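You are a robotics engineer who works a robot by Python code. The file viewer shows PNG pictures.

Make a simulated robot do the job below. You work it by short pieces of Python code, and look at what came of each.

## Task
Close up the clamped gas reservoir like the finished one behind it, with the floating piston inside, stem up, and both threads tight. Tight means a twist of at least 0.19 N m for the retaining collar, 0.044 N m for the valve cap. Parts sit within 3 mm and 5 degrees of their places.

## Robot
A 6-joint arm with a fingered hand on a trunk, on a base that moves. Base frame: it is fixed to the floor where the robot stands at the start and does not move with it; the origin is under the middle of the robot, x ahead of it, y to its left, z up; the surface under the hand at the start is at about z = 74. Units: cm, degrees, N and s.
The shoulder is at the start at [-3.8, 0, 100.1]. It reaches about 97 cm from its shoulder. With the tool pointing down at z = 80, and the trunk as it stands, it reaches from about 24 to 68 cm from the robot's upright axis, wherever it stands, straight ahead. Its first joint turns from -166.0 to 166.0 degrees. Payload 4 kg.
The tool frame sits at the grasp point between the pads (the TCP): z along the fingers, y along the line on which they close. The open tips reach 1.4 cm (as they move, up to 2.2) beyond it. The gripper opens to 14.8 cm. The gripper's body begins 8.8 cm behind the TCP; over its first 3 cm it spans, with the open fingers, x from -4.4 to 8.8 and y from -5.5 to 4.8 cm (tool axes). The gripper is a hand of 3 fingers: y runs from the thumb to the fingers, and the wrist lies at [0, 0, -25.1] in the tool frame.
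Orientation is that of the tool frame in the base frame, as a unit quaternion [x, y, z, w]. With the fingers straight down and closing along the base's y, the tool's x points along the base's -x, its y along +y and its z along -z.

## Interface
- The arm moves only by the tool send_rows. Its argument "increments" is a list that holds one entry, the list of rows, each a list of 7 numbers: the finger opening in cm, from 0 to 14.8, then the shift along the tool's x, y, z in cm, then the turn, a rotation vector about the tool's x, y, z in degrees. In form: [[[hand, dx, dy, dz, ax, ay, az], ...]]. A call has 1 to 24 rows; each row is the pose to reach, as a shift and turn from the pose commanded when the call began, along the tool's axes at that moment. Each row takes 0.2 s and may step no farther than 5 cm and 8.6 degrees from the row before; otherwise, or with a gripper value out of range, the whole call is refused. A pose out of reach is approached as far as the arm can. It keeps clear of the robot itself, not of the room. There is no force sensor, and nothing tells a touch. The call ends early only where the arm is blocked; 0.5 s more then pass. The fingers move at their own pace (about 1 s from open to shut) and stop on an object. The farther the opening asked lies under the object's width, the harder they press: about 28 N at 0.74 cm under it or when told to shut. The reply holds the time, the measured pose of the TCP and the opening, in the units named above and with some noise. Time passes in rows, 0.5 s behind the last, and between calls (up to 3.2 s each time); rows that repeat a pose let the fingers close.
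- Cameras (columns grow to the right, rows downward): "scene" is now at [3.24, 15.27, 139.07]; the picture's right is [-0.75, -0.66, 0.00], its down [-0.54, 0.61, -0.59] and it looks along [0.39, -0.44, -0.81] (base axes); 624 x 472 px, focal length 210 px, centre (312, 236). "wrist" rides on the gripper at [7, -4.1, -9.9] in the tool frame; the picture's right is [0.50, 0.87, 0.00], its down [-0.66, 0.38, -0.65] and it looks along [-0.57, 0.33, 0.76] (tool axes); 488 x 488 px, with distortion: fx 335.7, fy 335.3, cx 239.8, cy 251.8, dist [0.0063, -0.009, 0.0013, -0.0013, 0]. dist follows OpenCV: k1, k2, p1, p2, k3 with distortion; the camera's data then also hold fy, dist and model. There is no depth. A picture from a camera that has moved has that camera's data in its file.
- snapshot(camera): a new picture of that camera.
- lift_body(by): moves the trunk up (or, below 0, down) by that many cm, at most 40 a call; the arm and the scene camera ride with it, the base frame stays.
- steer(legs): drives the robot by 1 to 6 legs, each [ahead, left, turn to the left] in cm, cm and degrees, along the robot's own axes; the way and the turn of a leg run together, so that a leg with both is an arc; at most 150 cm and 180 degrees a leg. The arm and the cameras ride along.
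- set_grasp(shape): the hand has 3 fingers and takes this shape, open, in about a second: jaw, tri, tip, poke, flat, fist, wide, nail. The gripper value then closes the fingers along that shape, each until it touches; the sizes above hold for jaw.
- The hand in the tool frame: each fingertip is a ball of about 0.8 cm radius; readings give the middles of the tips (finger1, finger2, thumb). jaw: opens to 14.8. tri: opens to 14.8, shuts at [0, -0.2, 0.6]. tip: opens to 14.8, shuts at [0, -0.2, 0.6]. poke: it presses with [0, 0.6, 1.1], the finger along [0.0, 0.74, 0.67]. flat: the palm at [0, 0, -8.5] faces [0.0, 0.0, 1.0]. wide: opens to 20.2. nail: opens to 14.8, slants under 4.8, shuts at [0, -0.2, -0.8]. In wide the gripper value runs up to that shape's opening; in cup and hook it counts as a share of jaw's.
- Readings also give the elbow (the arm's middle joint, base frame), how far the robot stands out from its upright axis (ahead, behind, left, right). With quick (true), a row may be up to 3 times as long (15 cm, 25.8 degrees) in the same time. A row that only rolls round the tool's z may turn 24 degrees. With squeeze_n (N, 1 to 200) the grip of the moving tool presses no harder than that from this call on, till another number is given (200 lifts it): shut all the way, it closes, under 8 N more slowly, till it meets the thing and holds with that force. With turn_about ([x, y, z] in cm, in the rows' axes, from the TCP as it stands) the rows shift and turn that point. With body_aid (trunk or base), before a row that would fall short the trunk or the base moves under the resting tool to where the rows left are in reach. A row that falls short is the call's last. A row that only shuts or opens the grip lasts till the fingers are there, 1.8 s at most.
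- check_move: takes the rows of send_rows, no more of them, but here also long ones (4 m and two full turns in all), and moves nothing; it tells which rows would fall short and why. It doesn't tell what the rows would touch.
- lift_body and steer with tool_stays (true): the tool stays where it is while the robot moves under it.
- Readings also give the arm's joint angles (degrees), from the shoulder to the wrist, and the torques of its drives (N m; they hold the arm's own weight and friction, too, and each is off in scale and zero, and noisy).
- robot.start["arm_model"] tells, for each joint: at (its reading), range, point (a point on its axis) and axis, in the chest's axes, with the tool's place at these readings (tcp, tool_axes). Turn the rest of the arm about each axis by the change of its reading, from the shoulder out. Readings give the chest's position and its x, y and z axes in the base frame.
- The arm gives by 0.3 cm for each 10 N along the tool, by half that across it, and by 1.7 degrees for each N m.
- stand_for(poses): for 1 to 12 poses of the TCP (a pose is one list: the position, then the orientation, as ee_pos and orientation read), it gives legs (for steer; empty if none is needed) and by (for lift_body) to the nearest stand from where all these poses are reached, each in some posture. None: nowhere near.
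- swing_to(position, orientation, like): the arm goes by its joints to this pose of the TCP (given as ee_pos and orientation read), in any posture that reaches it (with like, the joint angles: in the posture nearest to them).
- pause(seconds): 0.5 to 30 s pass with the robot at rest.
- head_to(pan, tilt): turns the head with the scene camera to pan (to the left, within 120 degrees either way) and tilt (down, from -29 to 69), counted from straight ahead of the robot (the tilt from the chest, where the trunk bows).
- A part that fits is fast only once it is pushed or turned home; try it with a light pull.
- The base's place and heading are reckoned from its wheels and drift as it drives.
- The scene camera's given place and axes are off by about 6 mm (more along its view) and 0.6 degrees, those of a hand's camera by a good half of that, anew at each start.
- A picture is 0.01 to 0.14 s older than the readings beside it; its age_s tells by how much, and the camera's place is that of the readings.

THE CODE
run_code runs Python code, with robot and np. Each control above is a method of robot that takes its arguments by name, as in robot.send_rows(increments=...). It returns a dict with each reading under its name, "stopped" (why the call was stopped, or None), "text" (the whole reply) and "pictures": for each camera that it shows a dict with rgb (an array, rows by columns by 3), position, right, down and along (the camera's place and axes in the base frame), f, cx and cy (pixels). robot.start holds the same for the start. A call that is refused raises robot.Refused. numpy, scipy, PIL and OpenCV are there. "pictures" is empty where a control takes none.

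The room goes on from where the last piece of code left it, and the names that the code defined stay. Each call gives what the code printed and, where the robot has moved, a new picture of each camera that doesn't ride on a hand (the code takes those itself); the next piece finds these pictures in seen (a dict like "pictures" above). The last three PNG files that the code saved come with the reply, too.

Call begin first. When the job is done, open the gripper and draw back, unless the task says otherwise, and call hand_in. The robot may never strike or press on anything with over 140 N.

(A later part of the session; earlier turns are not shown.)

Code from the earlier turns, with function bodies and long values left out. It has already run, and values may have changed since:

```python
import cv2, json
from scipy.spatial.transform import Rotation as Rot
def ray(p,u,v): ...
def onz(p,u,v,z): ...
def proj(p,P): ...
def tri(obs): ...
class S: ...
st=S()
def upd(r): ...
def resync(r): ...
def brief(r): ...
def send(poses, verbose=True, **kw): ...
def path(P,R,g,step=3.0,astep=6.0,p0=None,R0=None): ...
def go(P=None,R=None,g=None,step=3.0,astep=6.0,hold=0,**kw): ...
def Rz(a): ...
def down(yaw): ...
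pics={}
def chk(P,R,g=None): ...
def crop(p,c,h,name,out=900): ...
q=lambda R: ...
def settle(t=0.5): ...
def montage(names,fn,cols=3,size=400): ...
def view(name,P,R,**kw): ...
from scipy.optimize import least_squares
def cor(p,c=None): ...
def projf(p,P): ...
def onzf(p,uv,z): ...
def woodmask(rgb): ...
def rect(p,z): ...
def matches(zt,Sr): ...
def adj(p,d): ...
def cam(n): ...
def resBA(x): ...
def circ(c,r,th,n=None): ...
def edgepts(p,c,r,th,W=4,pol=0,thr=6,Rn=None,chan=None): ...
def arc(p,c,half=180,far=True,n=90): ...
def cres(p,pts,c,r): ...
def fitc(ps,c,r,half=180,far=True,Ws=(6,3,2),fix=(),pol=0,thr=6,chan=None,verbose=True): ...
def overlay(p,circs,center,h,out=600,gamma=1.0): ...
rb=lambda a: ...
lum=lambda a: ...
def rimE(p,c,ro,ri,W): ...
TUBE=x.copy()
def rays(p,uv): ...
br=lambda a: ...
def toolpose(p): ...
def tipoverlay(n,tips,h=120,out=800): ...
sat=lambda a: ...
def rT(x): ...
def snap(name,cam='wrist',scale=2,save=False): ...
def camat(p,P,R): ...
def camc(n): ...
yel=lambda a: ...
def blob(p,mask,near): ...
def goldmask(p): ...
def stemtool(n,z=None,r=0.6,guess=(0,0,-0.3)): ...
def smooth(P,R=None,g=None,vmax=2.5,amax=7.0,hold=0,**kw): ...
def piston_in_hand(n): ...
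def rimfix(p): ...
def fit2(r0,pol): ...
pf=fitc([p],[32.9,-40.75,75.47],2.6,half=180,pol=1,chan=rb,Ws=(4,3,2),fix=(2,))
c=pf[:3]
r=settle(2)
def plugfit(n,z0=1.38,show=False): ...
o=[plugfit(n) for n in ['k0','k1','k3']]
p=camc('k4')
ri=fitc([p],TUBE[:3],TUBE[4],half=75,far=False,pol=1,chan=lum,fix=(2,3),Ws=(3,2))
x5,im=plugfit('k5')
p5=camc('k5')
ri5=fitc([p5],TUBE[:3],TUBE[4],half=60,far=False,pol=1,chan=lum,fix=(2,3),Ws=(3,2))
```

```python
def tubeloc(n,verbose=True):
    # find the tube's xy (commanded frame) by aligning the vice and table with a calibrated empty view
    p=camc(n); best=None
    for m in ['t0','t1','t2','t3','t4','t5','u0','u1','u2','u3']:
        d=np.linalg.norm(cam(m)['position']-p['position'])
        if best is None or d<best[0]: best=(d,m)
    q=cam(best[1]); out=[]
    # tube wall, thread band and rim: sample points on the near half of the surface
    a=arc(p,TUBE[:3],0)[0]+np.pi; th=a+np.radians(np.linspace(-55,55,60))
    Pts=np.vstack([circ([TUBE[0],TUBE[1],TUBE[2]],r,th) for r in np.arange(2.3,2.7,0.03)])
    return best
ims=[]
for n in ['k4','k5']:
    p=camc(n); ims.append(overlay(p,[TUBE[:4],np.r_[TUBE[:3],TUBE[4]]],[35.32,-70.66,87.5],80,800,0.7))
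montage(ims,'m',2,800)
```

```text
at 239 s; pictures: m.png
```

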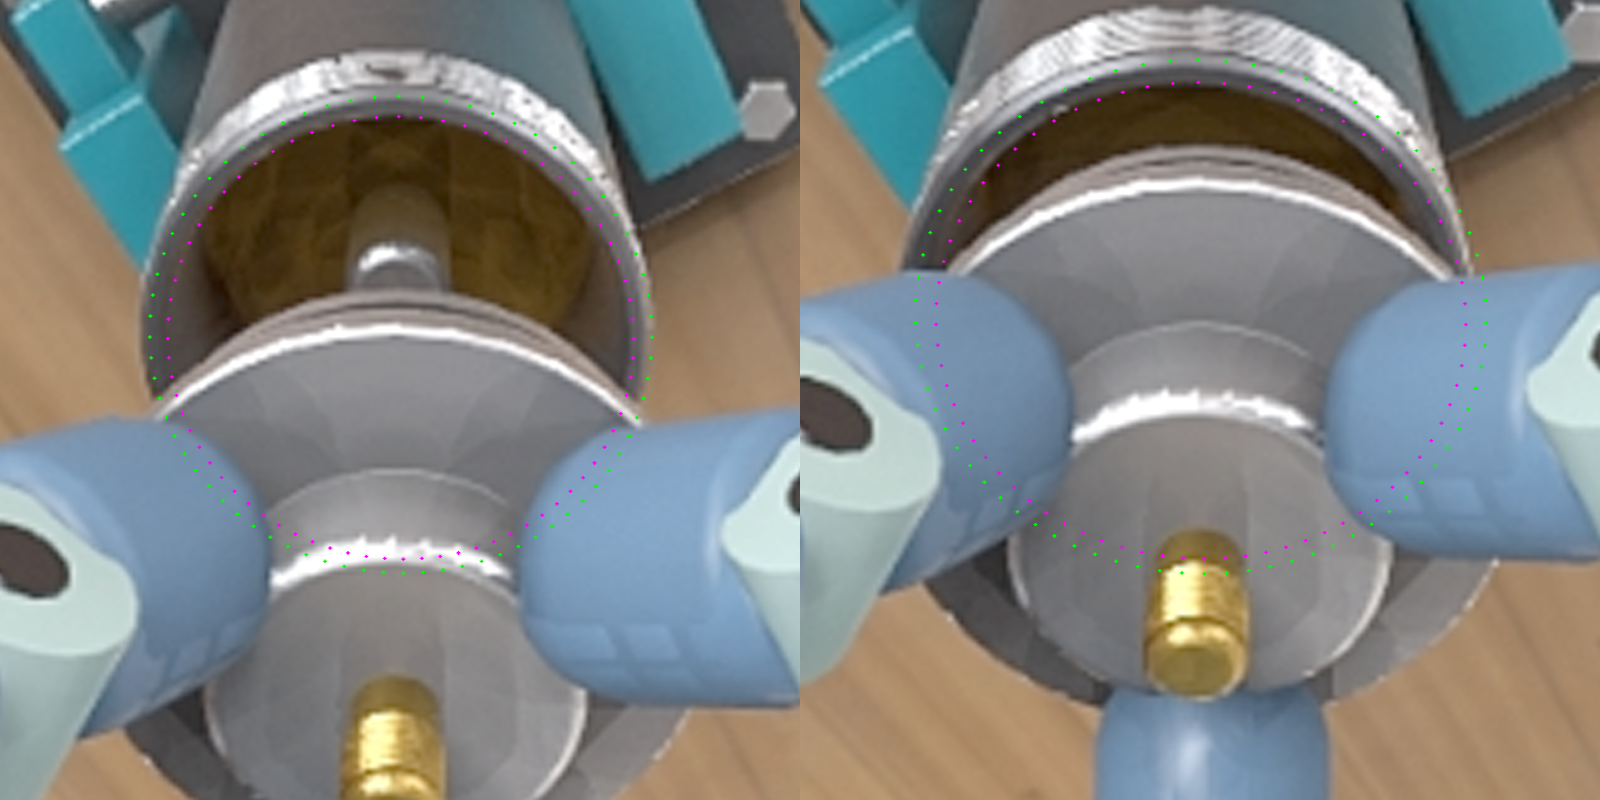

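```python
xy=st.p[:2]+[-0.06,-0.06]
go([*xy,89.6],step=0.2,hold=1); snap('k6'); plugfit('k6')
go([*xy,88.9],step=0.15,hold=1); snap('k7'); x7,_=plugfit('k7'); print(st.last['joint torques'])
if abs(x7[2]-st.p[2]+1.39)<0.08:
    go([*xy,88.35],step=0.15,hold=1); snap('k8'); plugfit('k8'); print(st.last['joint torques'])
montage([crop(pics[n],(237,205),100,None,530) for n in ['k6','k7','k8'] if n in pics],'m',3,530)
```

```text
t 240.5 pos [35.1, -70.62, 89.53] err [-0.02  0.05 -0.07] rerr [-0.16 -0.04  0.1 ] grip 2.95 stopped None
k6 rel [ 0.18 -0.04 -1.4 ] tilt [-0.74 -2.05] mad 0.19 50 50 40
t 242.0 pos [35.1, -70.69, 88.9] err [-0.02 -0.02  0.  ] rerr [-0.21 -0.14  0.1 ] grip 2.95 stopped None
k7 rel [ 0.17 -0.04 -1.39] tilt [-0.8  -2.01] mad 0.17 50 50 40
[1.53, -29.26, 0.65, -5.28, 0.05, 0.05, -0.12]
t 243.0 pos [35.07, -70.74, 88.5] err [-0.05 -0.07  0.15] rerr [-0.21 -0.14  0.1 ] grip 2.96 stopped None
k8 rel [ 0.17 -0.04 -1.4 ] tilt [-0.64 -1.9 ] mad 0.21 50 50 40
[1.32, -27.99, 0.48, -5.98, 0.02, -0.04, -0.15]
at 243 s; pictures: scene, m.png
```

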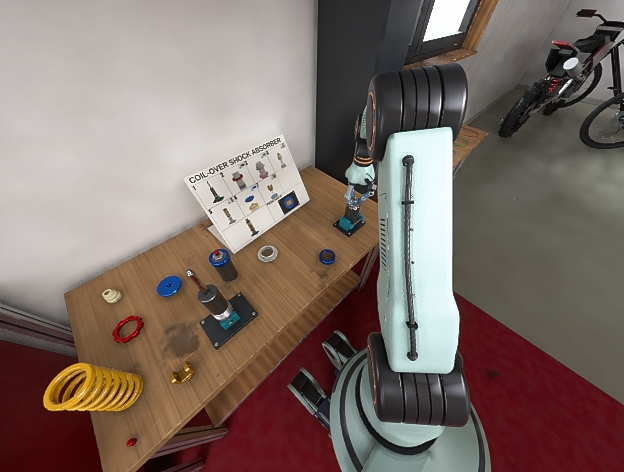

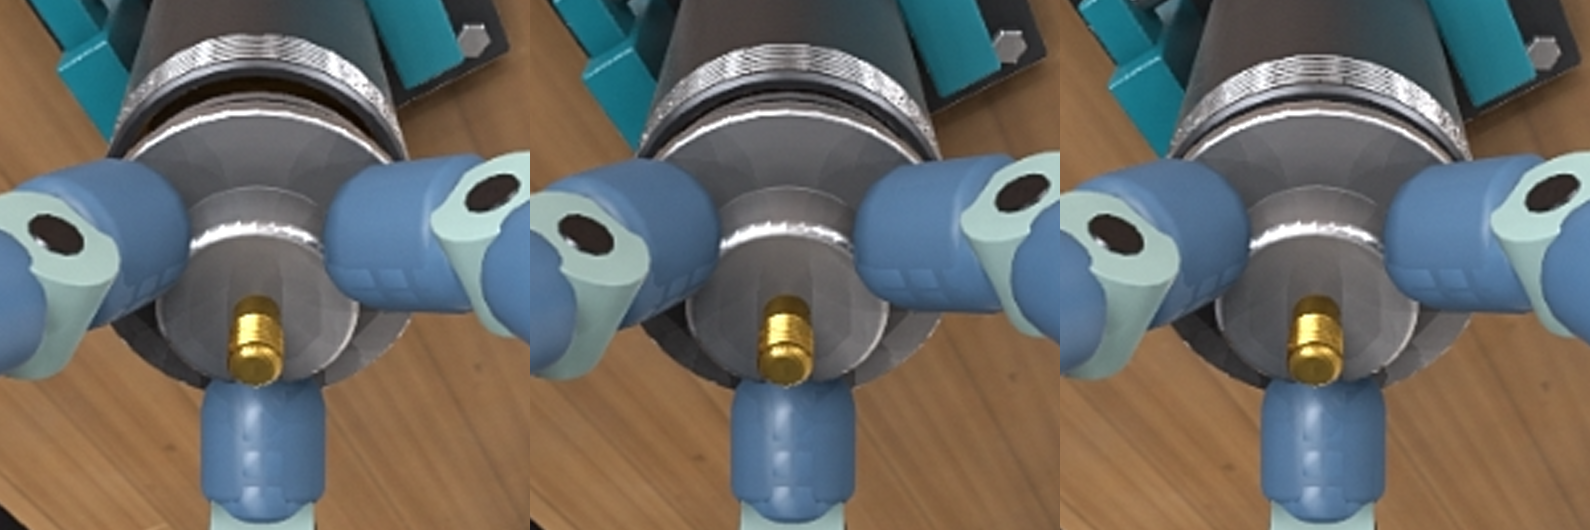

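```python
for z in (88.1,87.85):
    go([*xy,z],step=0.125,hold=1); snap('k9'); plugfit('k9'); print(st.last['joint torques'])
go(g=4.2,hold=3); snap('k10')
go(st.p+[0,0,3],step=0.8); go(g=10,hold=2)
names=[]
view('l0',[35.3,-70.68,90.5],down(-60))
view('l1',[35.3,-70.68,90.5],down(-180))
view('l2',[35.3,-70.68,90.5],down(-300))
montage([crop(pics[n],(237,205),100,None,530) for n in ['k9','k10','l0','l1','l2']],'m',3,530)
```

```text
t 243.8 pos [35.13, -70.72, 88.07] err [ 0.01 -0.05 -0.03] rerr [-0.21 -0.14  0.1 ] grip 2.92 stopped None
k9 rel [ 0.18 -0.03 -1.39] tilt [-0.54 -1.95] mad 0.22 50 50 40
[1.59, -29.17, 0.43, -5.42, -0.18, -0.06, -0.04]
t 244.7 pos [35.14, -70.69, 88.03] err [ 0.02 -0.02  0.18] rerr [-0.06 -0.1   0.1 ] grip 2.96 stopped None
k9 rel [ 0.19 -0.02 -1.38] tilt [-0.72 -1.31] mad 0.2 50 50 40
[1.41, -24.7, 0.49, -4.23, -0.12, -0.05, -0.1]
t 246.3 pos [34.96, -70.53, 88.13] err [-0.16  0.14  0.28] rerr [-0.27 -0.24  0.1 ] grip 4.4 stopped None
t 247.5 pos [35.06, -70.8, 90.88] err [-0.06 -0.13  0.03] rerr [-0.21 -0.14  0.  ] grip 4.29 stopped None
t 248.9 pos [35.06, -70.79, 90.86] err [-0.06 -0.12  0.01] rerr [-0.21 -0.14  0.  ] grip 9.9 stopped None
at 258 s; pictures: scene, m.png
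```

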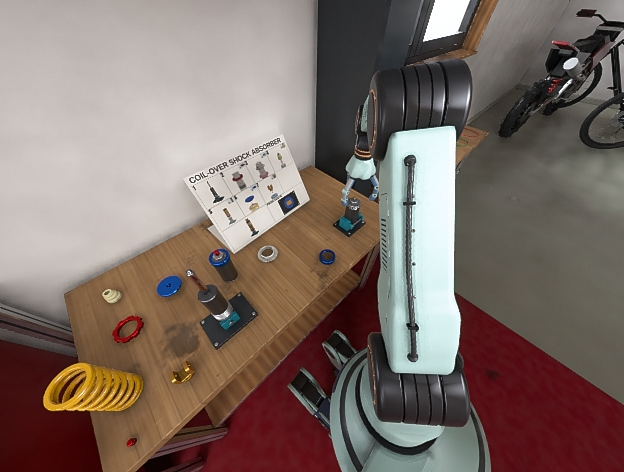

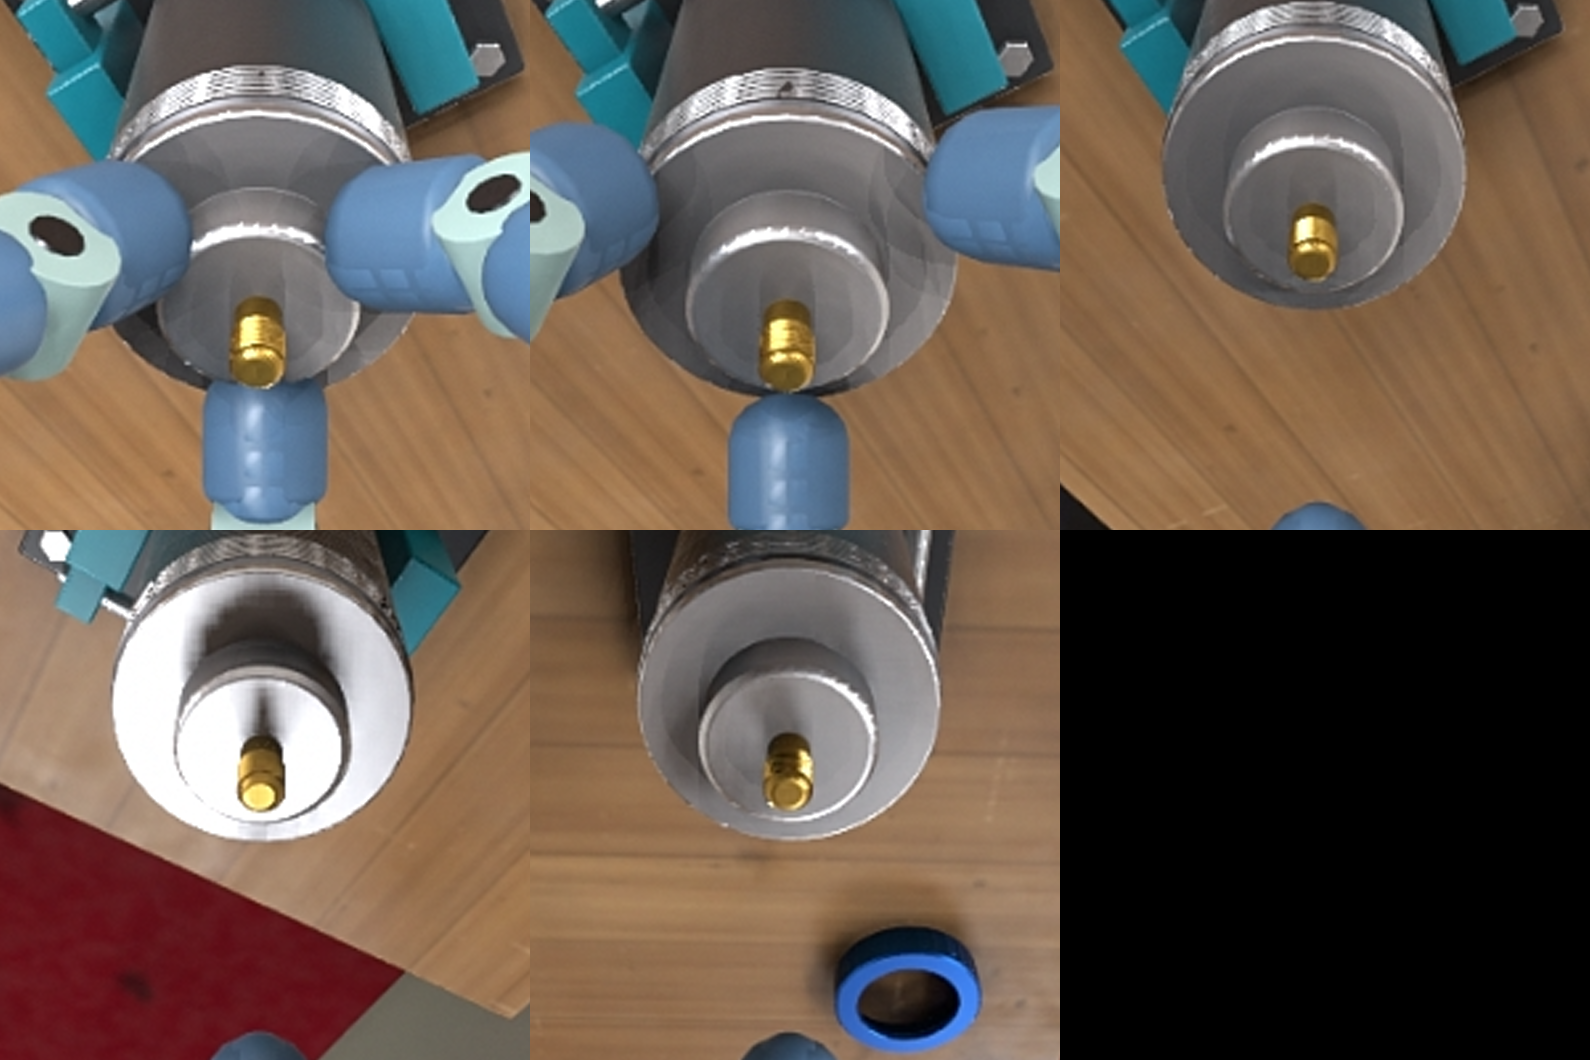

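```python
ps=[camc(n) for n in ['l0','l1','l2']]
PF=fitc(ps,[35.3,-70.68,86.75],2.6,half=85,pol=1,chan=rb,Ws=(4,3,2),fix=(3,))
PV=fitc(ps,[35.3,-70.68,89.2],0.36,half=95,pol=-1,chan=rb,Ws=(4,2),fix=(3,))
go([35.3,-70.68,94],verbose=False)
go([30.7,-51.55,90],down(-60),astep=8,verbose=False)
view('m0',[30.7,-51.55,80],down(-60),g=9); brief(st.last)
p=camc('m0')
co=fitc([p],[30.7,-51.55,75.42],3.0,half=100,pol=-1,chan=br,fix=(3,)); ci=fitc([p],co[:3],2.09,half=90,far=False,pol=1,chan=br,fix=(2,))
cb=fitc([p],[co[0],co[1],74.1],3.0,half=50,far=False,pol=-1,chan=br,fix=(0,1,3),thr=2)
montage([overlay(p,[co,ci,cb],co[:3],100,800)],'m',1,800)
```

```text
circle [35.259, -70.708, 86.804, 2.6] n 270 mad px 0.28
circle [35.273, -70.702, 89.097, 0.36] n 270 mad px 0.31
!! time: 259.6
ee_pos: [34.49, -68.27, 93.37]
orientation: [-0.378, 0.926, 0.002, 0.006]
grip_width: 9.9
shape: jaw
fingertips: [[5.04, 2.92, 0.64], [-4.92, 2.94, 0.64], [-0.02, -5.81, 0.6]]
joint angles: [48.8, 21.3, 0.0, 88.3, 10.3, 63.2, 172.7]
joint torques: [0.99, -25.25, 1.08, -5.96, 0.03, 0.1, -0.1]
elbow: [13.62, -43.07, 130.87]
out of reach, approached as far as the arm can: row 3 (row 3: joint 6 at its end (1 is at the shoulder); short by 1.4 cm and 9.0 degrees)
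joints allow a turn about the tool's z of: [0.0, -340.0]
trunk travel left (down, up): [-15.0, 16.7]
robot x, y, heading: [0.45, -30.28, 0.1]
stands out: [40.8, 31.6, 35.4, 48.8]
chest position: [-6.66, -30.04, 100.74]
chest axes: [[0.9806, 0.0018, -0.1959], [-0.0019, 1.0, 0.0], [0.1959, 0.0004, 0.9806]]
head pan, tilt: [-45.0, 50.0]
!! time: 260.3
ee_pos: [34.35, -68.26, 93.3]
orientation: [-0.375, 0.927, 0.003, 0.009]
grip_width: 8.67
shape: jaw
fingertips: [[4.35, 2.48, 0.63], [-4.42, 2.64, 0.6], [-0.01, -5.1, 0.6]]
joint angles: [49.2, 21.3, 0.0, 88.6, 10.9, 63.1, 172.5]
joint torques: [1.37, -25.76, 0.66, -6.2, 0.01, 0.08, -0.08]
elbow: [13.62, -43.07, 130.87]
out of reach, approached as far as the arm can: row 1 (row 1: joint 6 at its end (1 is at the shoulder); short by 1.4 cm and 7.0 degrees)
joints allow a turn about the tool's z of: [0.0, -340.0]
trunk travel left (down, up): [-15.0, 16.7]
robot x, y, heading: [0.45, -30.28, 0.1]
stands out: [40.5, 31.6, 35.4, 48.9]
chest position: [-6.64, -30.05, 100.74]
chest axes: [[0.9806, 0.0019, -0.1961], [-0.0019, 1.0, 0.0], [0.1961, 0.0004, 0.9806]]
head pan, tilt: [-45.0, 50.0]
t 260.8 pos [34.34, -68.26, 93.3] err [-0.01  0.    0.  ] rerr [0. 0. 0.] grip 8.82 stopped None
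circle [30.577, -51.305, 75.157, 3.0] n 90 mad px 0.06
circle [30.591, -51.267, 75.157, 2.104] n 90 mad px 0.04
circle [30.577, -51.305, 73.659, 3.0] n 90 mad px 0.12
at 261 s; pictures: scene, m.png
```

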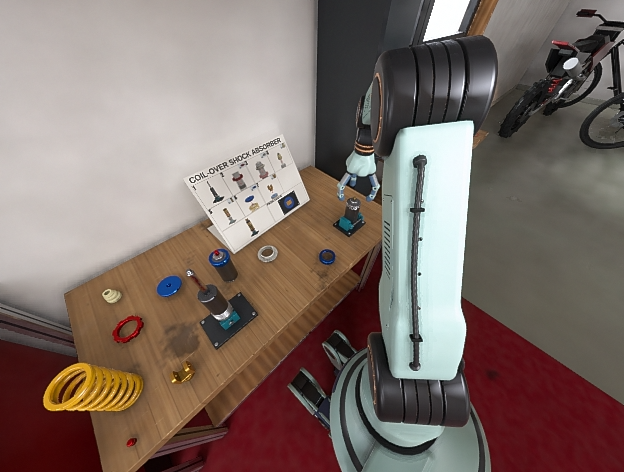

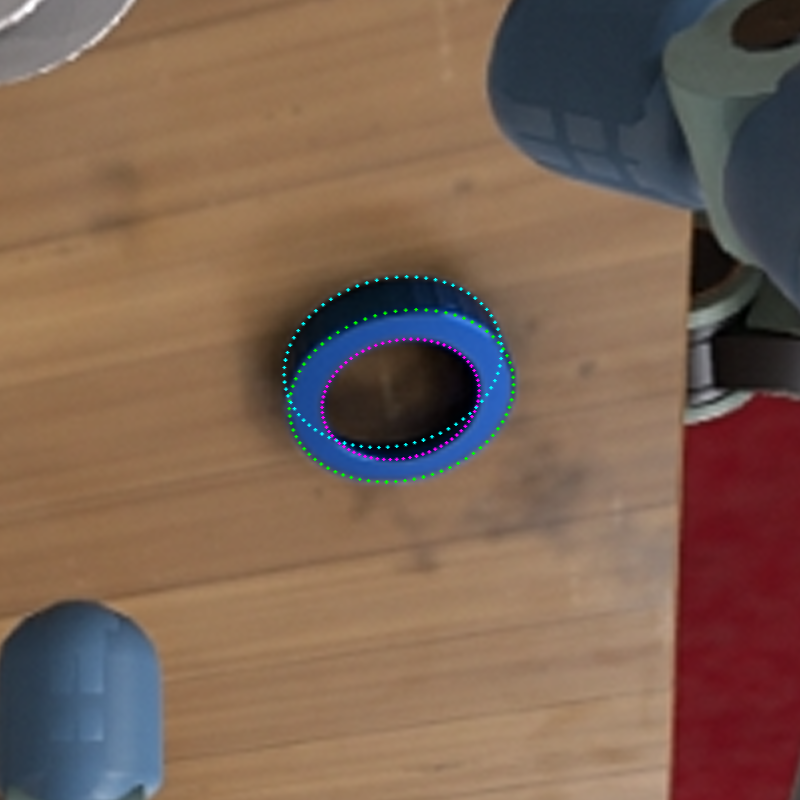

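```python
LOG=[]
_upd=upd
def logit(): 
    LOG.append((st.p.copy(),st.R,st.mp.copy(),st.mR))
def retrack():
    dr=np.mean([(m*R.inv()).as_rotvec() for _,R,_,m in LOG],0); E=Rot.from_rotvec(dr)
    O=np.mean([l[0] for l in LOG],0); dp=np.mean([mp-(O+E.apply(P-O)) for P,_,mp,_ in LOG],0)
    print('retrack',dp,np.degrees(dr),len(LOG)); st.p=O+E.apply(st.p-O)+dp; st.R=E*st.R; LOG.clear()
go([34,-62,95],down(-290),astep=8); logit()
for y,P in [(-230,[33,-60,95]),(-170,[33,-58,94]),(-110,[32,-56,93]),(-60,[31,-54,92]),(-60,[30.7,-51.55,88])]:
    go(P,down(y),astep=8,hold=1); logit()
retrack()
for P in ([31.5,-52.5,86],[30,-51,84],[30.7,-51.55,82]):
    go(P,down(-60),hold=1); logit()
view('m0',[30.7,-51.55,80],down(-60),g=9); brief(st.last); print(st.last['joint angles'])
p=camc('m0')
co=fitc([p],[30.7,-51.55,75.42],3.0,half=100,pol=-1,chan=br,fix=(3,)); ci=fitc([p],co[:3],2.09,half=90,far=False,pol=1,chan=br,fix=(2,))
cb=fitc([p],[co[0],co[1],74.1],3.0,half=50,far=False,pol=-1,chan=br,fix=(0,1,3),thr=2)
montage([overlay(p,[co,ci,cb],co[:3],100,800)],'m',1,800)
```

```text
t 262.1 pos [33.95, -61.85, 94.97] err [-0.05  0.15 -0.03] rerr [ 0.19  0.13 -0.21] grip 8.95 stopped None
t 264.3 pos [32.94, -59.85, 95.11] err [-0.06  0.15  0.11] rerr [ 0.4   0.32 -0.1 ] grip 8.95 stopped None
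t 266.2 pos [32.97, -57.89, 94.05] err [-0.03  0.11  0.05] rerr [-0.03  0.34 -0.1 ] grip 8.95 stopped None
t 268.2 pos [31.95, -55.93, 92.95] err [-0.05  0.07 -0.05] rerr [ 0.09  0.07 -0.37] grip 8.95 stopped None
t 270.0 pos [30.89, -53.9, 91.92] err [-0.11  0.1  -0.08] rerr [-0.21 -0.14  0.  ] grip 8.95 stopped None
t 270.9 pos [30.61, -51.28, 88.19] err [-0.09  0.27  0.19] rerr [-0.21 -0.14  0.  ] grip 8.95 stopped None
retrack [-0.06  0.14  0.03] [-0.01 -0.24  0.13] 6
t 271.9 pos [31.48, -52.38, 86.16] err [-0.02  0.12  0.16] rerr [ 0.3  -0.17  0.  ] grip 8.95 stopped None
t 272.7 pos [29.96, -50.85, 84.01] err [-0.04  0.15  0.01] rerr [ 0.3  -0.17  0.  ] grip 8.95 stopped None
t 273.5 pos [30.67, -51.5, 82.05] err [-0.03  0.05  0.05] rerr [ 0.3  -0.17  0.  ] grip 8.95 stopped None
t 274.6 pos [30.66, -51.46, 80.01] err [-0.04  0.09  0.01] rerr [ 0.3  -0.17  0.  ] grip 8.95 stopped None
[33.1, 15.2, 0.0, 123.5, 11.2, 32.2, -72.0]
circle [30.8, -51.639, 75.419, 3.0] n 90 mad px 0.09
circle [30.821, -51.651, 75.419, 2.105] n 90 mad px 0.06
circle [30.8, -51.639, 73.941, 3.0] n 90 mad px 0.06
at 275 s; pictures: scene, m.png
```

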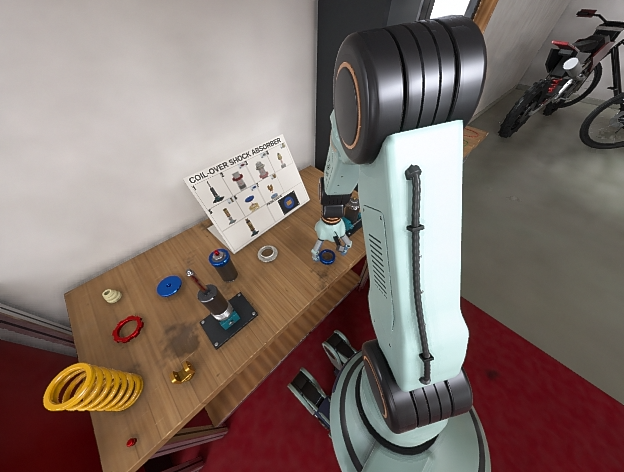

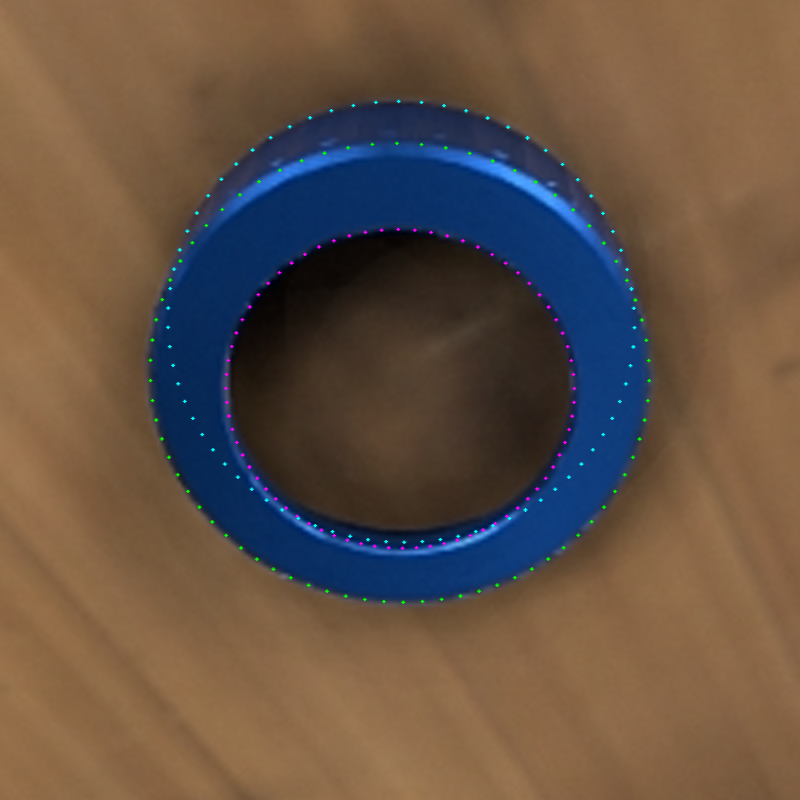

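```python
LOG.clear()
c=co[:3]
go([c[0],c[1],77.5],g=7.2,step=1,hold=1)
go([c[0],c[1],75.5],step=0.5,hold=1); snap('n0'); print(st.last['joint torques'])
r=go(g=5.45,hold=3); print(r['fingertips']); snap('n1')
r=go(st.p+[0,0,0.8],step=0.2,hold=1); print(r['fingertips']); 
r=settle(1.5); print(r['fingertips'],r['grip_width']); snap('n2')
def collarfit(n,z0=0.05,out=700,verbose=True):
    p=camc(n); P,R=pics[n]['cmd']
    x=np.array([P[0],P[1],P[2]-z0,0,0.])
    def pr(e,c,r,Rn):
        d=rays(p,e); nrm=Rn.apply([0,0,1]); t=((c-p['position'])@nrm)/(d@nrm); X=p['position']+d*t[:,None]
        return (np.linalg.norm(X-c,axis=1)-r)*335/np.linalg.norm(X-p['position'],axis=1)
    for W in (8,4,2):
        Rn=Rot.from_rotvec(np.radians([x[3],x[4],0])); c=x[:3]; a=arc(p,c,0)[0]
        e1=edgepts(p,c,2.1,a+np.pi+np.radians(np.linspace(-80,80,60)),W,1,4,Rn,chan=br)
        e2=edgepts(p,c,3.0,a+np.radians(np.r_[np.linspace(25,85,30),-np.linspace(25,85,30)]),W,-1,4,Rn,chan=br)
        e3=edgepts(p,c+Rn.apply([0,0,-1.48]),3.0,a+np.pi+np.radians(np.linspace(-35,35,30)),W,-1,2,Rn,chan=br)
        def f(y):
            Rn=Rot.from_rotvec(np.radians([y[3],y[4],0]))
            return np.r_[pr(e1,y[:3],2.085,Rn),pr(e2,y[:3],3.0,Rn),pr(e3,y[:3]+Rn.apply([0,0,-1.48]),3.0,Rn)]
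        so=least_squares(f,x,loss='cauchy',f_scale=0.5); x=so.x
    if verbose: print(n,'rel',x[:3]-P,'tool',R.inv().apply(x[:3]-P),'tilt',x[3:],'mad',round(np.median(abs(so.fun)),2),len(e1),len(e2),len(e3))
    u,v=237,230;h=115; im=crop(p,(u,v),h,None,out)
    for e in (e1,e2,e3):
        for w in (e-[u-h,v-h])*out/(2*h): cv2.circle(im,(int(w[0]),int(w[1])),1,(0,255,0),-1)
    return x,im
o=[collarfit(n) for n in ['n0','n1','n2']]
montage([o[0][1],o[2][1]],'m',2,700)
```

```text
t 275.7 pos [30.86, -51.65, 77.47] err [ 0.06 -0.01 -0.03] rerr [ 0.3  -0.17  0.  ] grip 7.09 stopped None
t 276.7 pos [30.92, -51.78, 75.52] err [ 0.12 -0.14  0.02] rerr [ 0.26 -0.02  0.  ] grip 7.12 stopped None
[0.33, -22.36, 0.73, -2.41, 0.05, 0.01, -0.17]
t 278.6 pos [30.92, -51.78, 75.49] err [ 0.12 -0.14 -0.01] rerr [ 0.3  -0.17  0.  ] grip 5.65 stopped None
[[3.16, 1.78, 0.6], [-2.99, 1.78, 0.43], [0.02, -3.53, 0.6]]
t 279.8 pos [30.76, -51.78, 76.23] err [-0.04 -0.14 -0.07] rerr [ 0.3  -0.17  0.  ] grip 5.65 stopped None
[[3.16, 1.78, 0.6], [-2.99, 1.78, 0.43], [0.02, -3.53, 0.6]]
[[3.17, 1.82, 0.45], [-2.99, 1.72, 0.55], [0.02, -3.53, 0.6]] 5.65
n0 rel [ 0.03  0.13 -0.18] tool [0.1  0.09 0.18] tilt [ 0.06 -0.09] mad 0.11 60 60 30
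n1 rel [ 0.02  0.07 -0.04] tool [0.05 0.05 0.04] tilt [ 0.19 -0.23] mad 0.14 60 60 30
n2 rel [ 0.01  0.06 -0.03] tool [0.05 0.04 0.03] tilt [0.57 0.04] mad 0.14 60 60 30
at 281 s; pictures: scene, m.png
```

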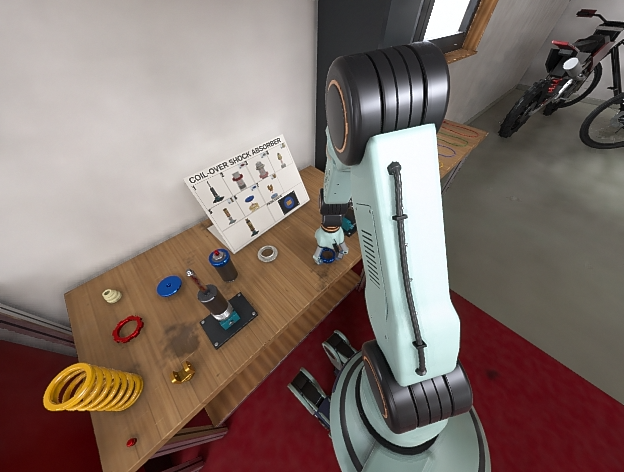

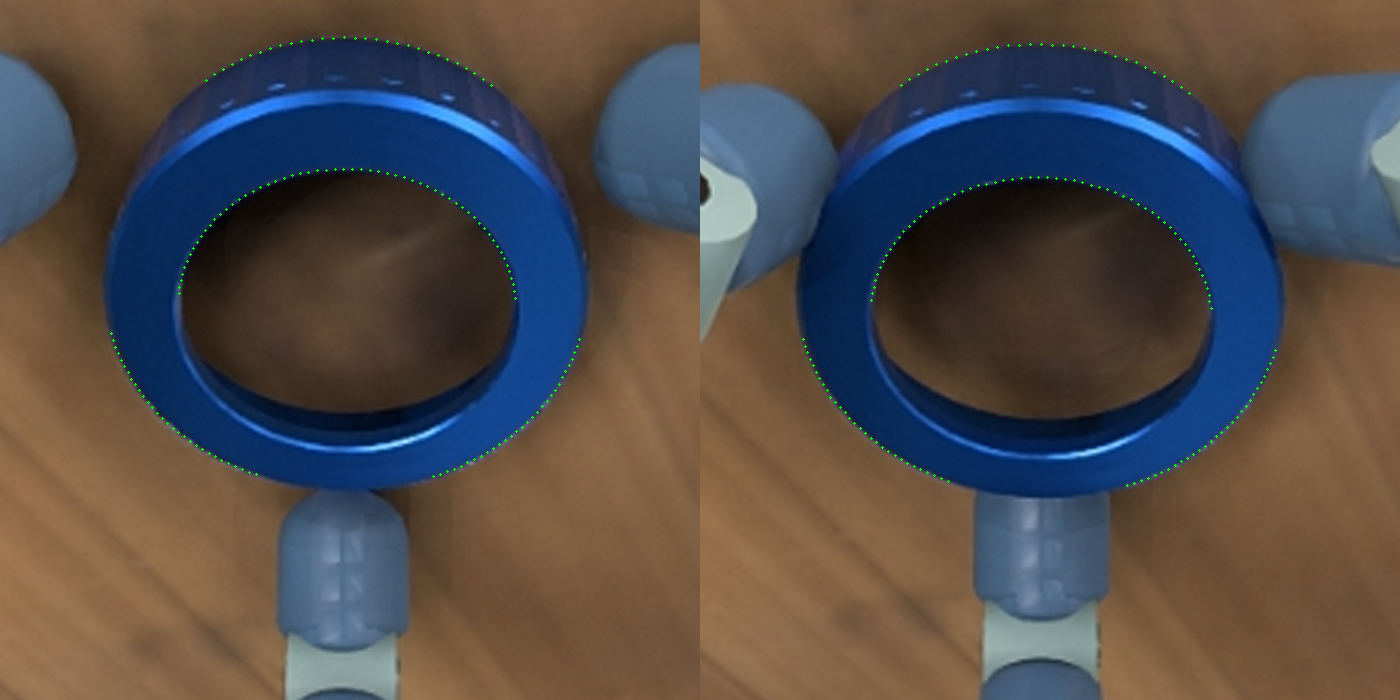

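```python
smooth([st.p[0],st.p[1],93.5])
smooth([35.3,-70.7,93.5],down(-20))
smooth([35.3,-70.7,91.5],down(20),hold=2); r=settle(); print(r['joint angles'],r['joint torques']); snap('n3')
x3,im=collarfit('n3')
p=camc('n3')
pv3=fitc([p],PV[:3],0.36,half=95,pol=-1,chan=rb,Ws=(6,4,2),fix=(2,3))
montage([im,overlay(p,[PF,pv3],[35.3,-70.7,89],115,700)],'m',2,700)
```

```text
t 283.9 pos [30.96, -51.76, 93.51] err [ 0.16 -0.12  0.01] rerr [ 0.3  -0.17  0.  ] grip 5.65 stopped None
t 286.8 pos [35.34, -70.81, 93.43] err [ 0.04 -0.11 -0.07] rerr [-0.09  0.13  0.28] grip 5.65 stopped None
t 289.1 pos [35.3, -70.71, 91.46] err [ 0.   -0.01 -0.04] rerr [-0.23 -0.04 -0.04] grip 5.65 stopped None
[49.3, 26.2, 0.0, 83.6, 9.6, 63.4, -163.0] [1.31, -28.3, 0.82, -5.87, 0.02, 0.03, -0.1]
n3 rel [-0.05  0.01 -0.02] tool [0.05 0.03 0.02] tilt [0.39 0.47] mad 0.11 60 60 30
circle [35.276, -70.659, 89.097, 0.36] n 90 mad px 0.11
at 290 s; pictures: scene, m.png
```

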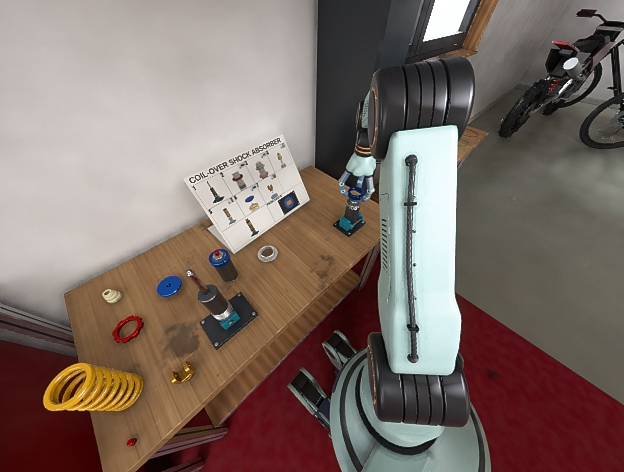

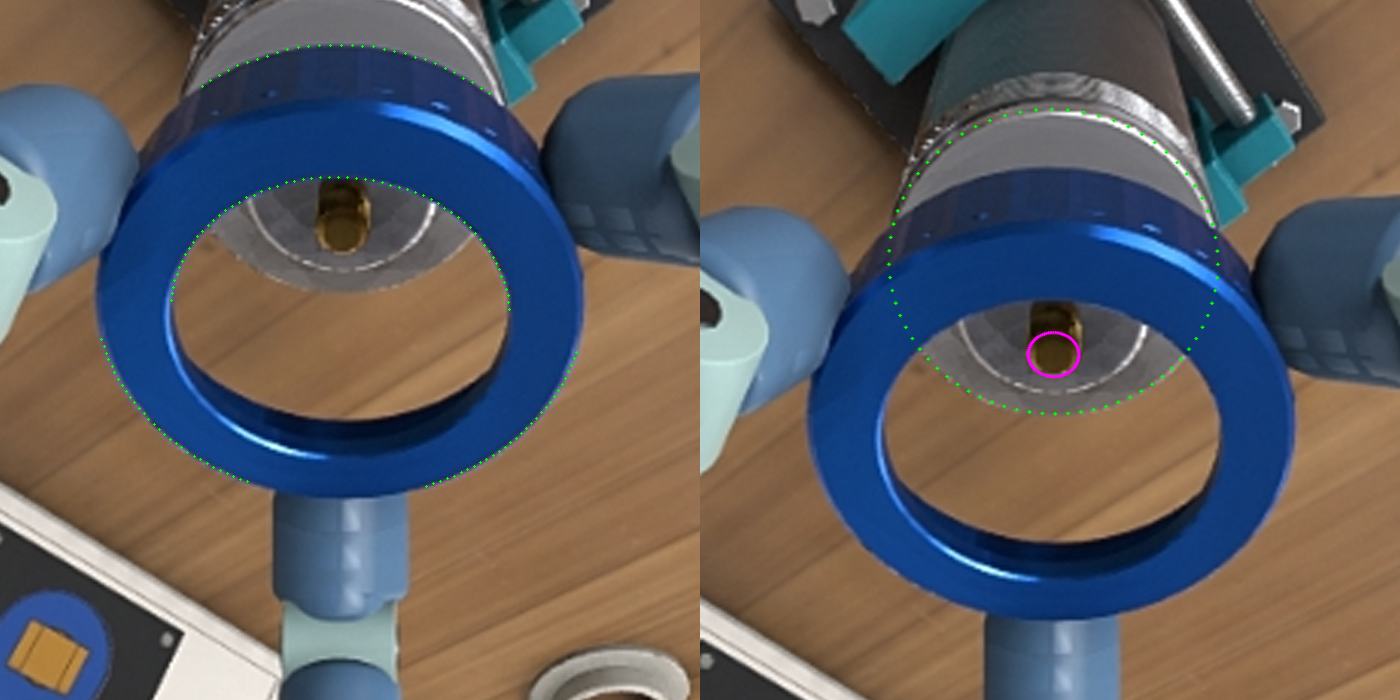

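```python
def torq(n=3):
    return np.mean([settle()['joint torques'] for i in range(n)],0)
def valve(n,z=None):
    p=camc(n); P,R=pics[n]['cmd']
    x=fitc([p],[35.29,-70.68,89.1],0.36,half=95,pol=-1,chan=rb,Ws=(7,4,2),fix=(2,3),verbose=False); return x[:3]
xy=np.array([35.32,-70.68])
smooth([*xy,88.8],vmax=0.6,hold=1,verbose=False); T0=torq(); snap('n4'); print(T0,valve('n4')); collarfit('n4')
for z in np.arange(88.4,86.9,-0.15):
    go([*xy,z],step=0.1,verbose=False); T=torq(2); snap('n5')
    x,im=collarfit('n5',verbose=False)
    print(round(z,2),'meas',st.mp[2],'dT',T-T0,'valve',valve('n5')[:2],'collar',x[:3]-st.p,x[3:])
    if T[1]-T0[1]>2.0: break
montage([crop(pics[n],(237,215),125,None,700) for n in ['n4','n5']],'m',2,700)
```

```text
[  1.43 -28.34   0.74  -5.52  -0.03   0.06  -0.04] [ 35.25 -70.65  89.1 ]
n4 rel [-0.06  0.03 -0.02] tool [0.05 0.05 0.02] tilt [-0.27  0.07] mad 0.09 60 60 30
88.4 meas 88.46 dT [ 0.18 -0.07 -0.33 -0.11 -0.03  0.02 -0.05] valve [ 35.24 -70.65] collar [-0.07  0.02 -0.01] [ 0.07 -0.21]
88.25 meas 88.15 dT [-0.09 -0.13 -0.18 -0.13  0.02 -0.02  0.  ] valve [ 35.25 -70.63] collar [-0.06  0.07 -0.02] [-0.19  0.07]
88.1 meas 88.08 dT [ 0.3   0.01 -0.02  0.22  0.02 -0.03 -0.07] valve [ 35.22 -70.66] collar [-0.06  0.06 -0.01] [-0.32  0.38]
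87.95 meas 87.94 dT [ 0.24 -0.02 -0.05 -0.14 -0.03 -0.01 -0.06] valve [ 35.2  -70.68] collar [-0.09  0.04  0.01] [-0.12  0.13]
87.8 meas 87.8 dT [ 0.13 -0.3   0.13  0.18  0.01 -0.05 -0.06] valve [ 35.21 -70.66] collar [-0.06  0.07 -0.02] [-0.4   0.29]
87.65 meas 87.63 dT [ 0.09 -0.6   0.19 -0.14 -0.07 -0.07 -0.06] valve [ 35.21 -70.66] collar [-0.06  0.08 -0.03] [-0.31  0.1 ]
87.5 meas 87.56 dT [ 0.84  1.7   0.14  0.76 -0.35 -0.06 -0.06] valve [ 35.18 -70.72] collar [-0.05  0.08  0.03] [-0.28  0.07]
87.35 meas 87.54 dT [ 0.28  4.29 -0.03  1.67 -0.19 -0.02 -0.12] valve [ 35.1  -70.81] collar [-0.06  0.06  0.07] [-0.24  0.11]
at 308 s; pictures: scene, m.png
```

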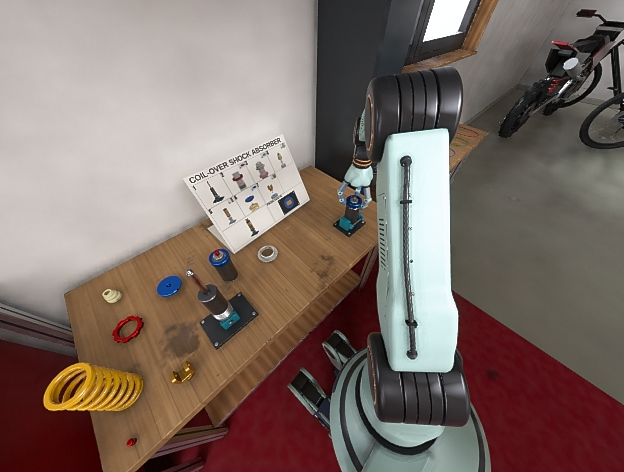

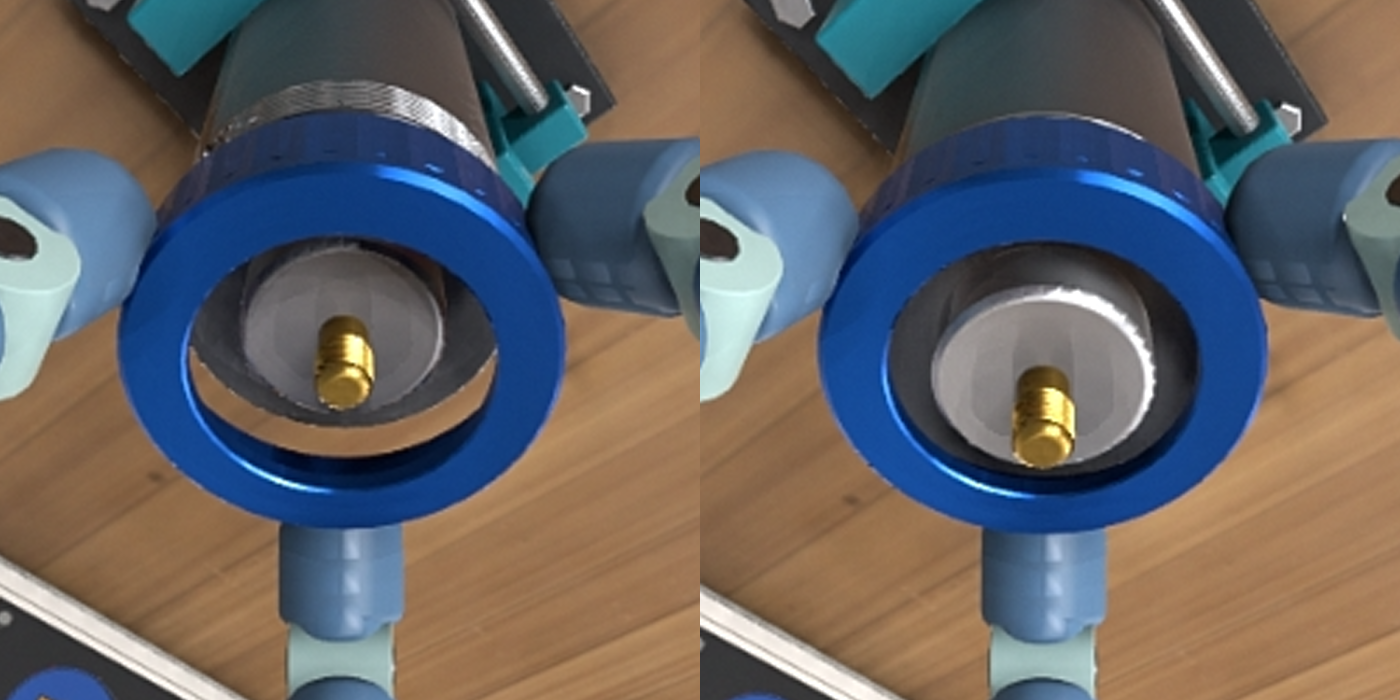

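```python
yaw=20.; z=87.45
offt=np.array([0.05,0.05,0])   # collar centre in the tool
axis=np.array([35.27,-70.65])
def turnto(y1,z1,g=None,astep=5,offt=offt):
    global yaw,z
    n=int(np.ceil(abs(y1-yaw)/astep)) or 1; ps=[]
    for k in range(1,n+1):
        y=yaw+(y1-yaw)*k/n; R=down(y); o=R.apply(offt)
        ps.append((st.g if g is None else g,np.array([axis[0]-o[0],axis[1]-o[1],z+(z1-z)*k/n]),R))
    r=send(ps,verbose=False); yaw,z=y1,z1; return r
turnto(20,87.45)
def report(nm):
    T=torq(2); snap(nm); x,im=collarfit(nm,verbose=False); e=(st.R.inv()*st.mR).as_rotvec(degrees=True)
    print('yaw',yaw,'z',round(z,2),'meas',st.mp[2],'J2',round(T[1]-T0[1],2),'J7',round(T[6],3),'lag',round(e[2],2),'valve',valve(nm)[:2],'collar',st.R.inv().apply(x[:3]-st.p),x[3:],st.last['grip_width'])
    return T
report('o0'); names=['o0']
for i in range(1,6):
    turnto(yaw-30,z-0.01); T=report(f'o{i}'); names.append(f'o{i}')
    if abs(T[6]+0.1)>0.3: break
montage([crop(pics[n],(237,215),125,None,500) for n in names],'m',3,500)
```

```text
yaw 20 z 87.45 meas 87.56 J2 2.37 J7 -0.145 lag 0.08 valve [ 35.15 -70.76] collar [ 0.03  0.08 -0.04] [-0.2   0.08] 5.66
yaw -10 z 87.44 meas 87.55 J2 2.55 J7 -0.06 lag -0.02 valve [ 35.1  -70.68] collar [ 0.03  0.09 -0.02] [0.11 0.11] 5.66
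yaw -40 z 87.43 meas 87.45 J2 2.7 J7 -0.055 lag -0.12 valve [ 35.11 -70.59] collar [ 0.04  0.09 -0.02] [-0.21 -0.16] 5.66
yaw -70 z 87.42 meas 87.44 J2 2.75 J7 -0.085 lag 0.21 valve [ 35.45 -70.86] collar [ 0.04  0.08 -0.03] [-0.01  0.04] 5.7
yaw -100 z 87.41 meas 87.5 J2 3.31 J7 -0.05 lag -0.02 valve [ 35.28 -70.51] collar [ 0.01  0.12 -0.02] [0.09 0.1 ] 5.61
yaw -130 z 87.4 meas 87.45 J2 4.59 J7 -0.05 lag 0.05 valve [ 35.35 -70.54] collar [ 0.03  0.11 -0.04] [0.12 0.03] 5.62
at 322 s; pictures: scene, m.png
```

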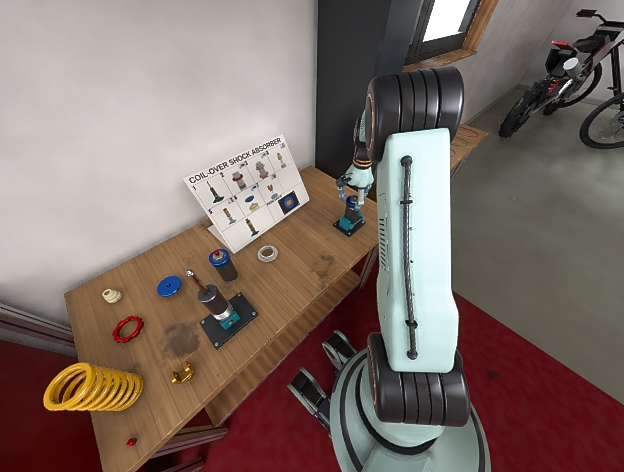

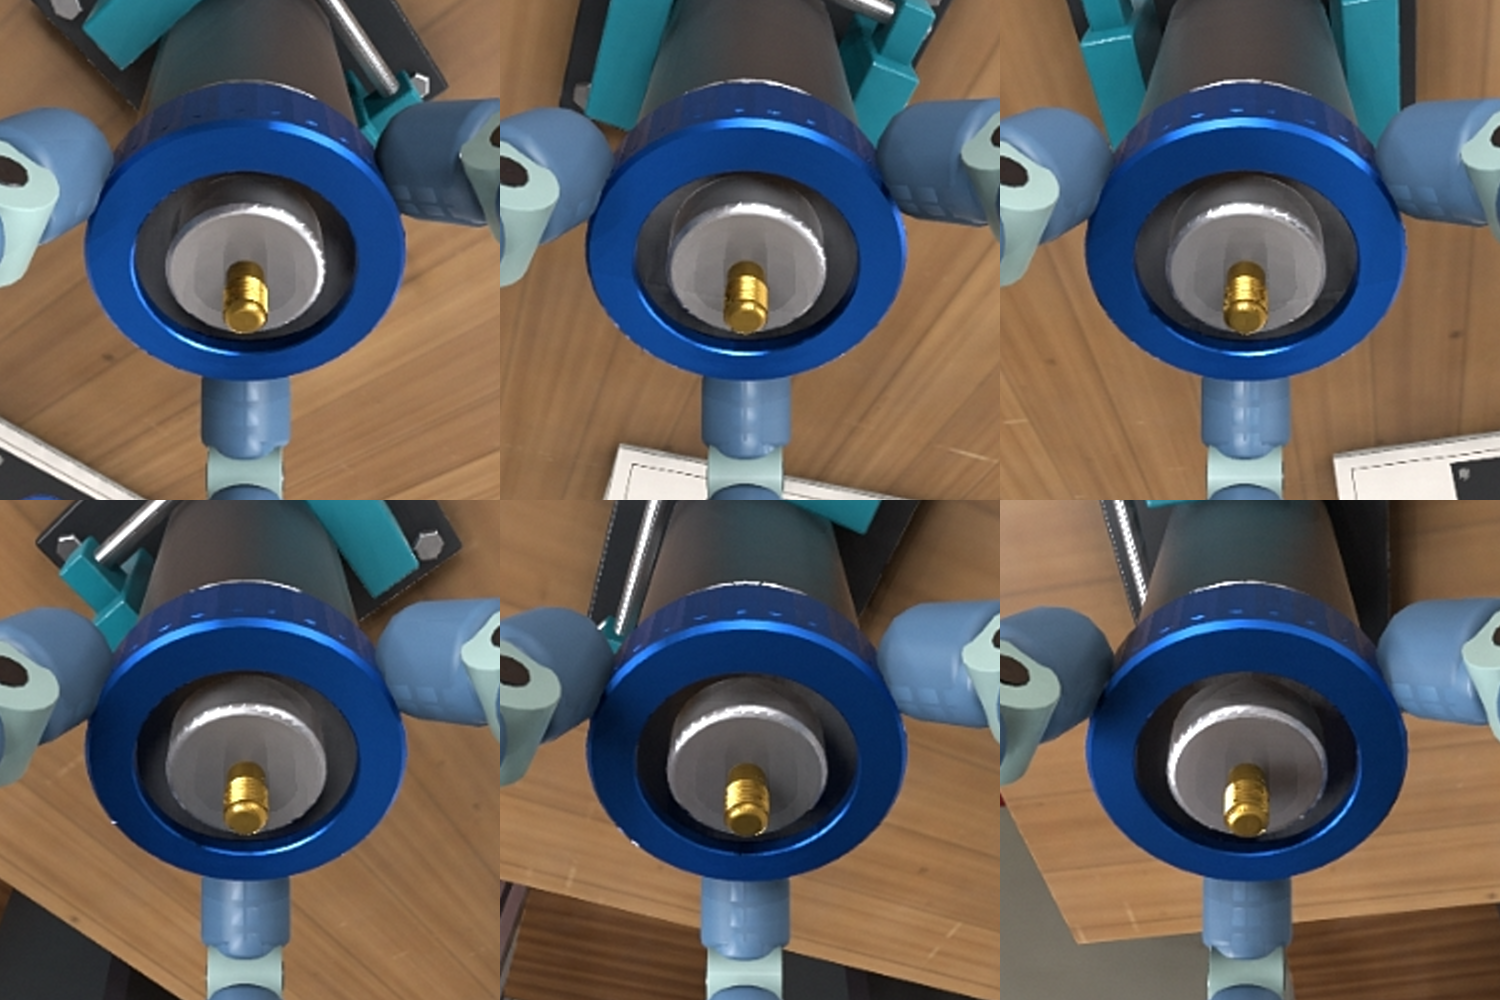

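```python
def vheight(n):
    x,_=collarfit(n,verbose=False); p=camc(n)
    v=fitc([p],[x[0],x[1],x[2]+1.65],0.36,half=95,pol=-1,chan=rb,Ws=(6,4,2),fix=(0,1,3),verbose=False)
    u,w=projf(p,x[:3])[0]
    return round(v[2]-x[2],3)
print([vheight(n) for n in ['n5']+names])
names=[]
for i in range(6,12):
    turnto(max(yaw-30,-305),z-0.01); T=report(f'o{i}'); names.append(f'o{i}'); print('   h',vheight(f'o{i}'))
    if abs(T[6]+0.1)>0.3: break
montage([crop(pics[n],(237,215),125,None,500) for n in names],'m',3,500)
```

```text
[np.float64(1.403), np.float64(1.902), np.float64(1.419), np.float64(1.424), np.float64(1.438), np.float64(1.452), np.float64(1.477)]
yaw -160 z 87.39 meas 87.47 J2 2.65 J7 -0.075 lag 0.08 valve [ 35.38 -70.55] collar [ 0.02  0.08 -0.03] [-0.03 -0.06] 5.62
   h 1.469
yaw -190 z 87.38 meas 87.5 J2 2.12 J7 -0.07 lag -0.02 valve [ 35.36 -70.64] collar [-0.01  0.1  -0.07] [0.1  0.11] 5.58
   h 1.468
yaw -220 z 87.37 meas 87.46 J2 1.85 J7 -0.04 lag -0.12 valve [ 35.37 -70.72] collar [ 0.06  0.09 -0.11] [-0.25  0.12] 5.64
   h 1.487
yaw -250 z 87.36 meas 87.34 J2 2.1 J7 -0.075 lag -0.11 valve [ 35.33 -70.76] collar [ 0.06  0.09 -0.09] [-0.07  0.1 ] 5.68
   h 1.509
yaw -280 z 87.35 meas 87.43 J2 2.4 J7 -0.035 lag 0.14 valve [ 35.29 -70.74] collar [ 0.03  0.09 -0.07] [0.15 0.16] 5.67
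   h 1.544
yaw -305 z 87.34 meas 87.44 J2 0.91 J7 -0.09 lag -0.03 valve [ 35.26 -70.75] collar [ 0.02  0.09 -0.05] [0.09 0.1 ] 5.65
   h 1.548
at 338 s; pictures: scene, m.png
```

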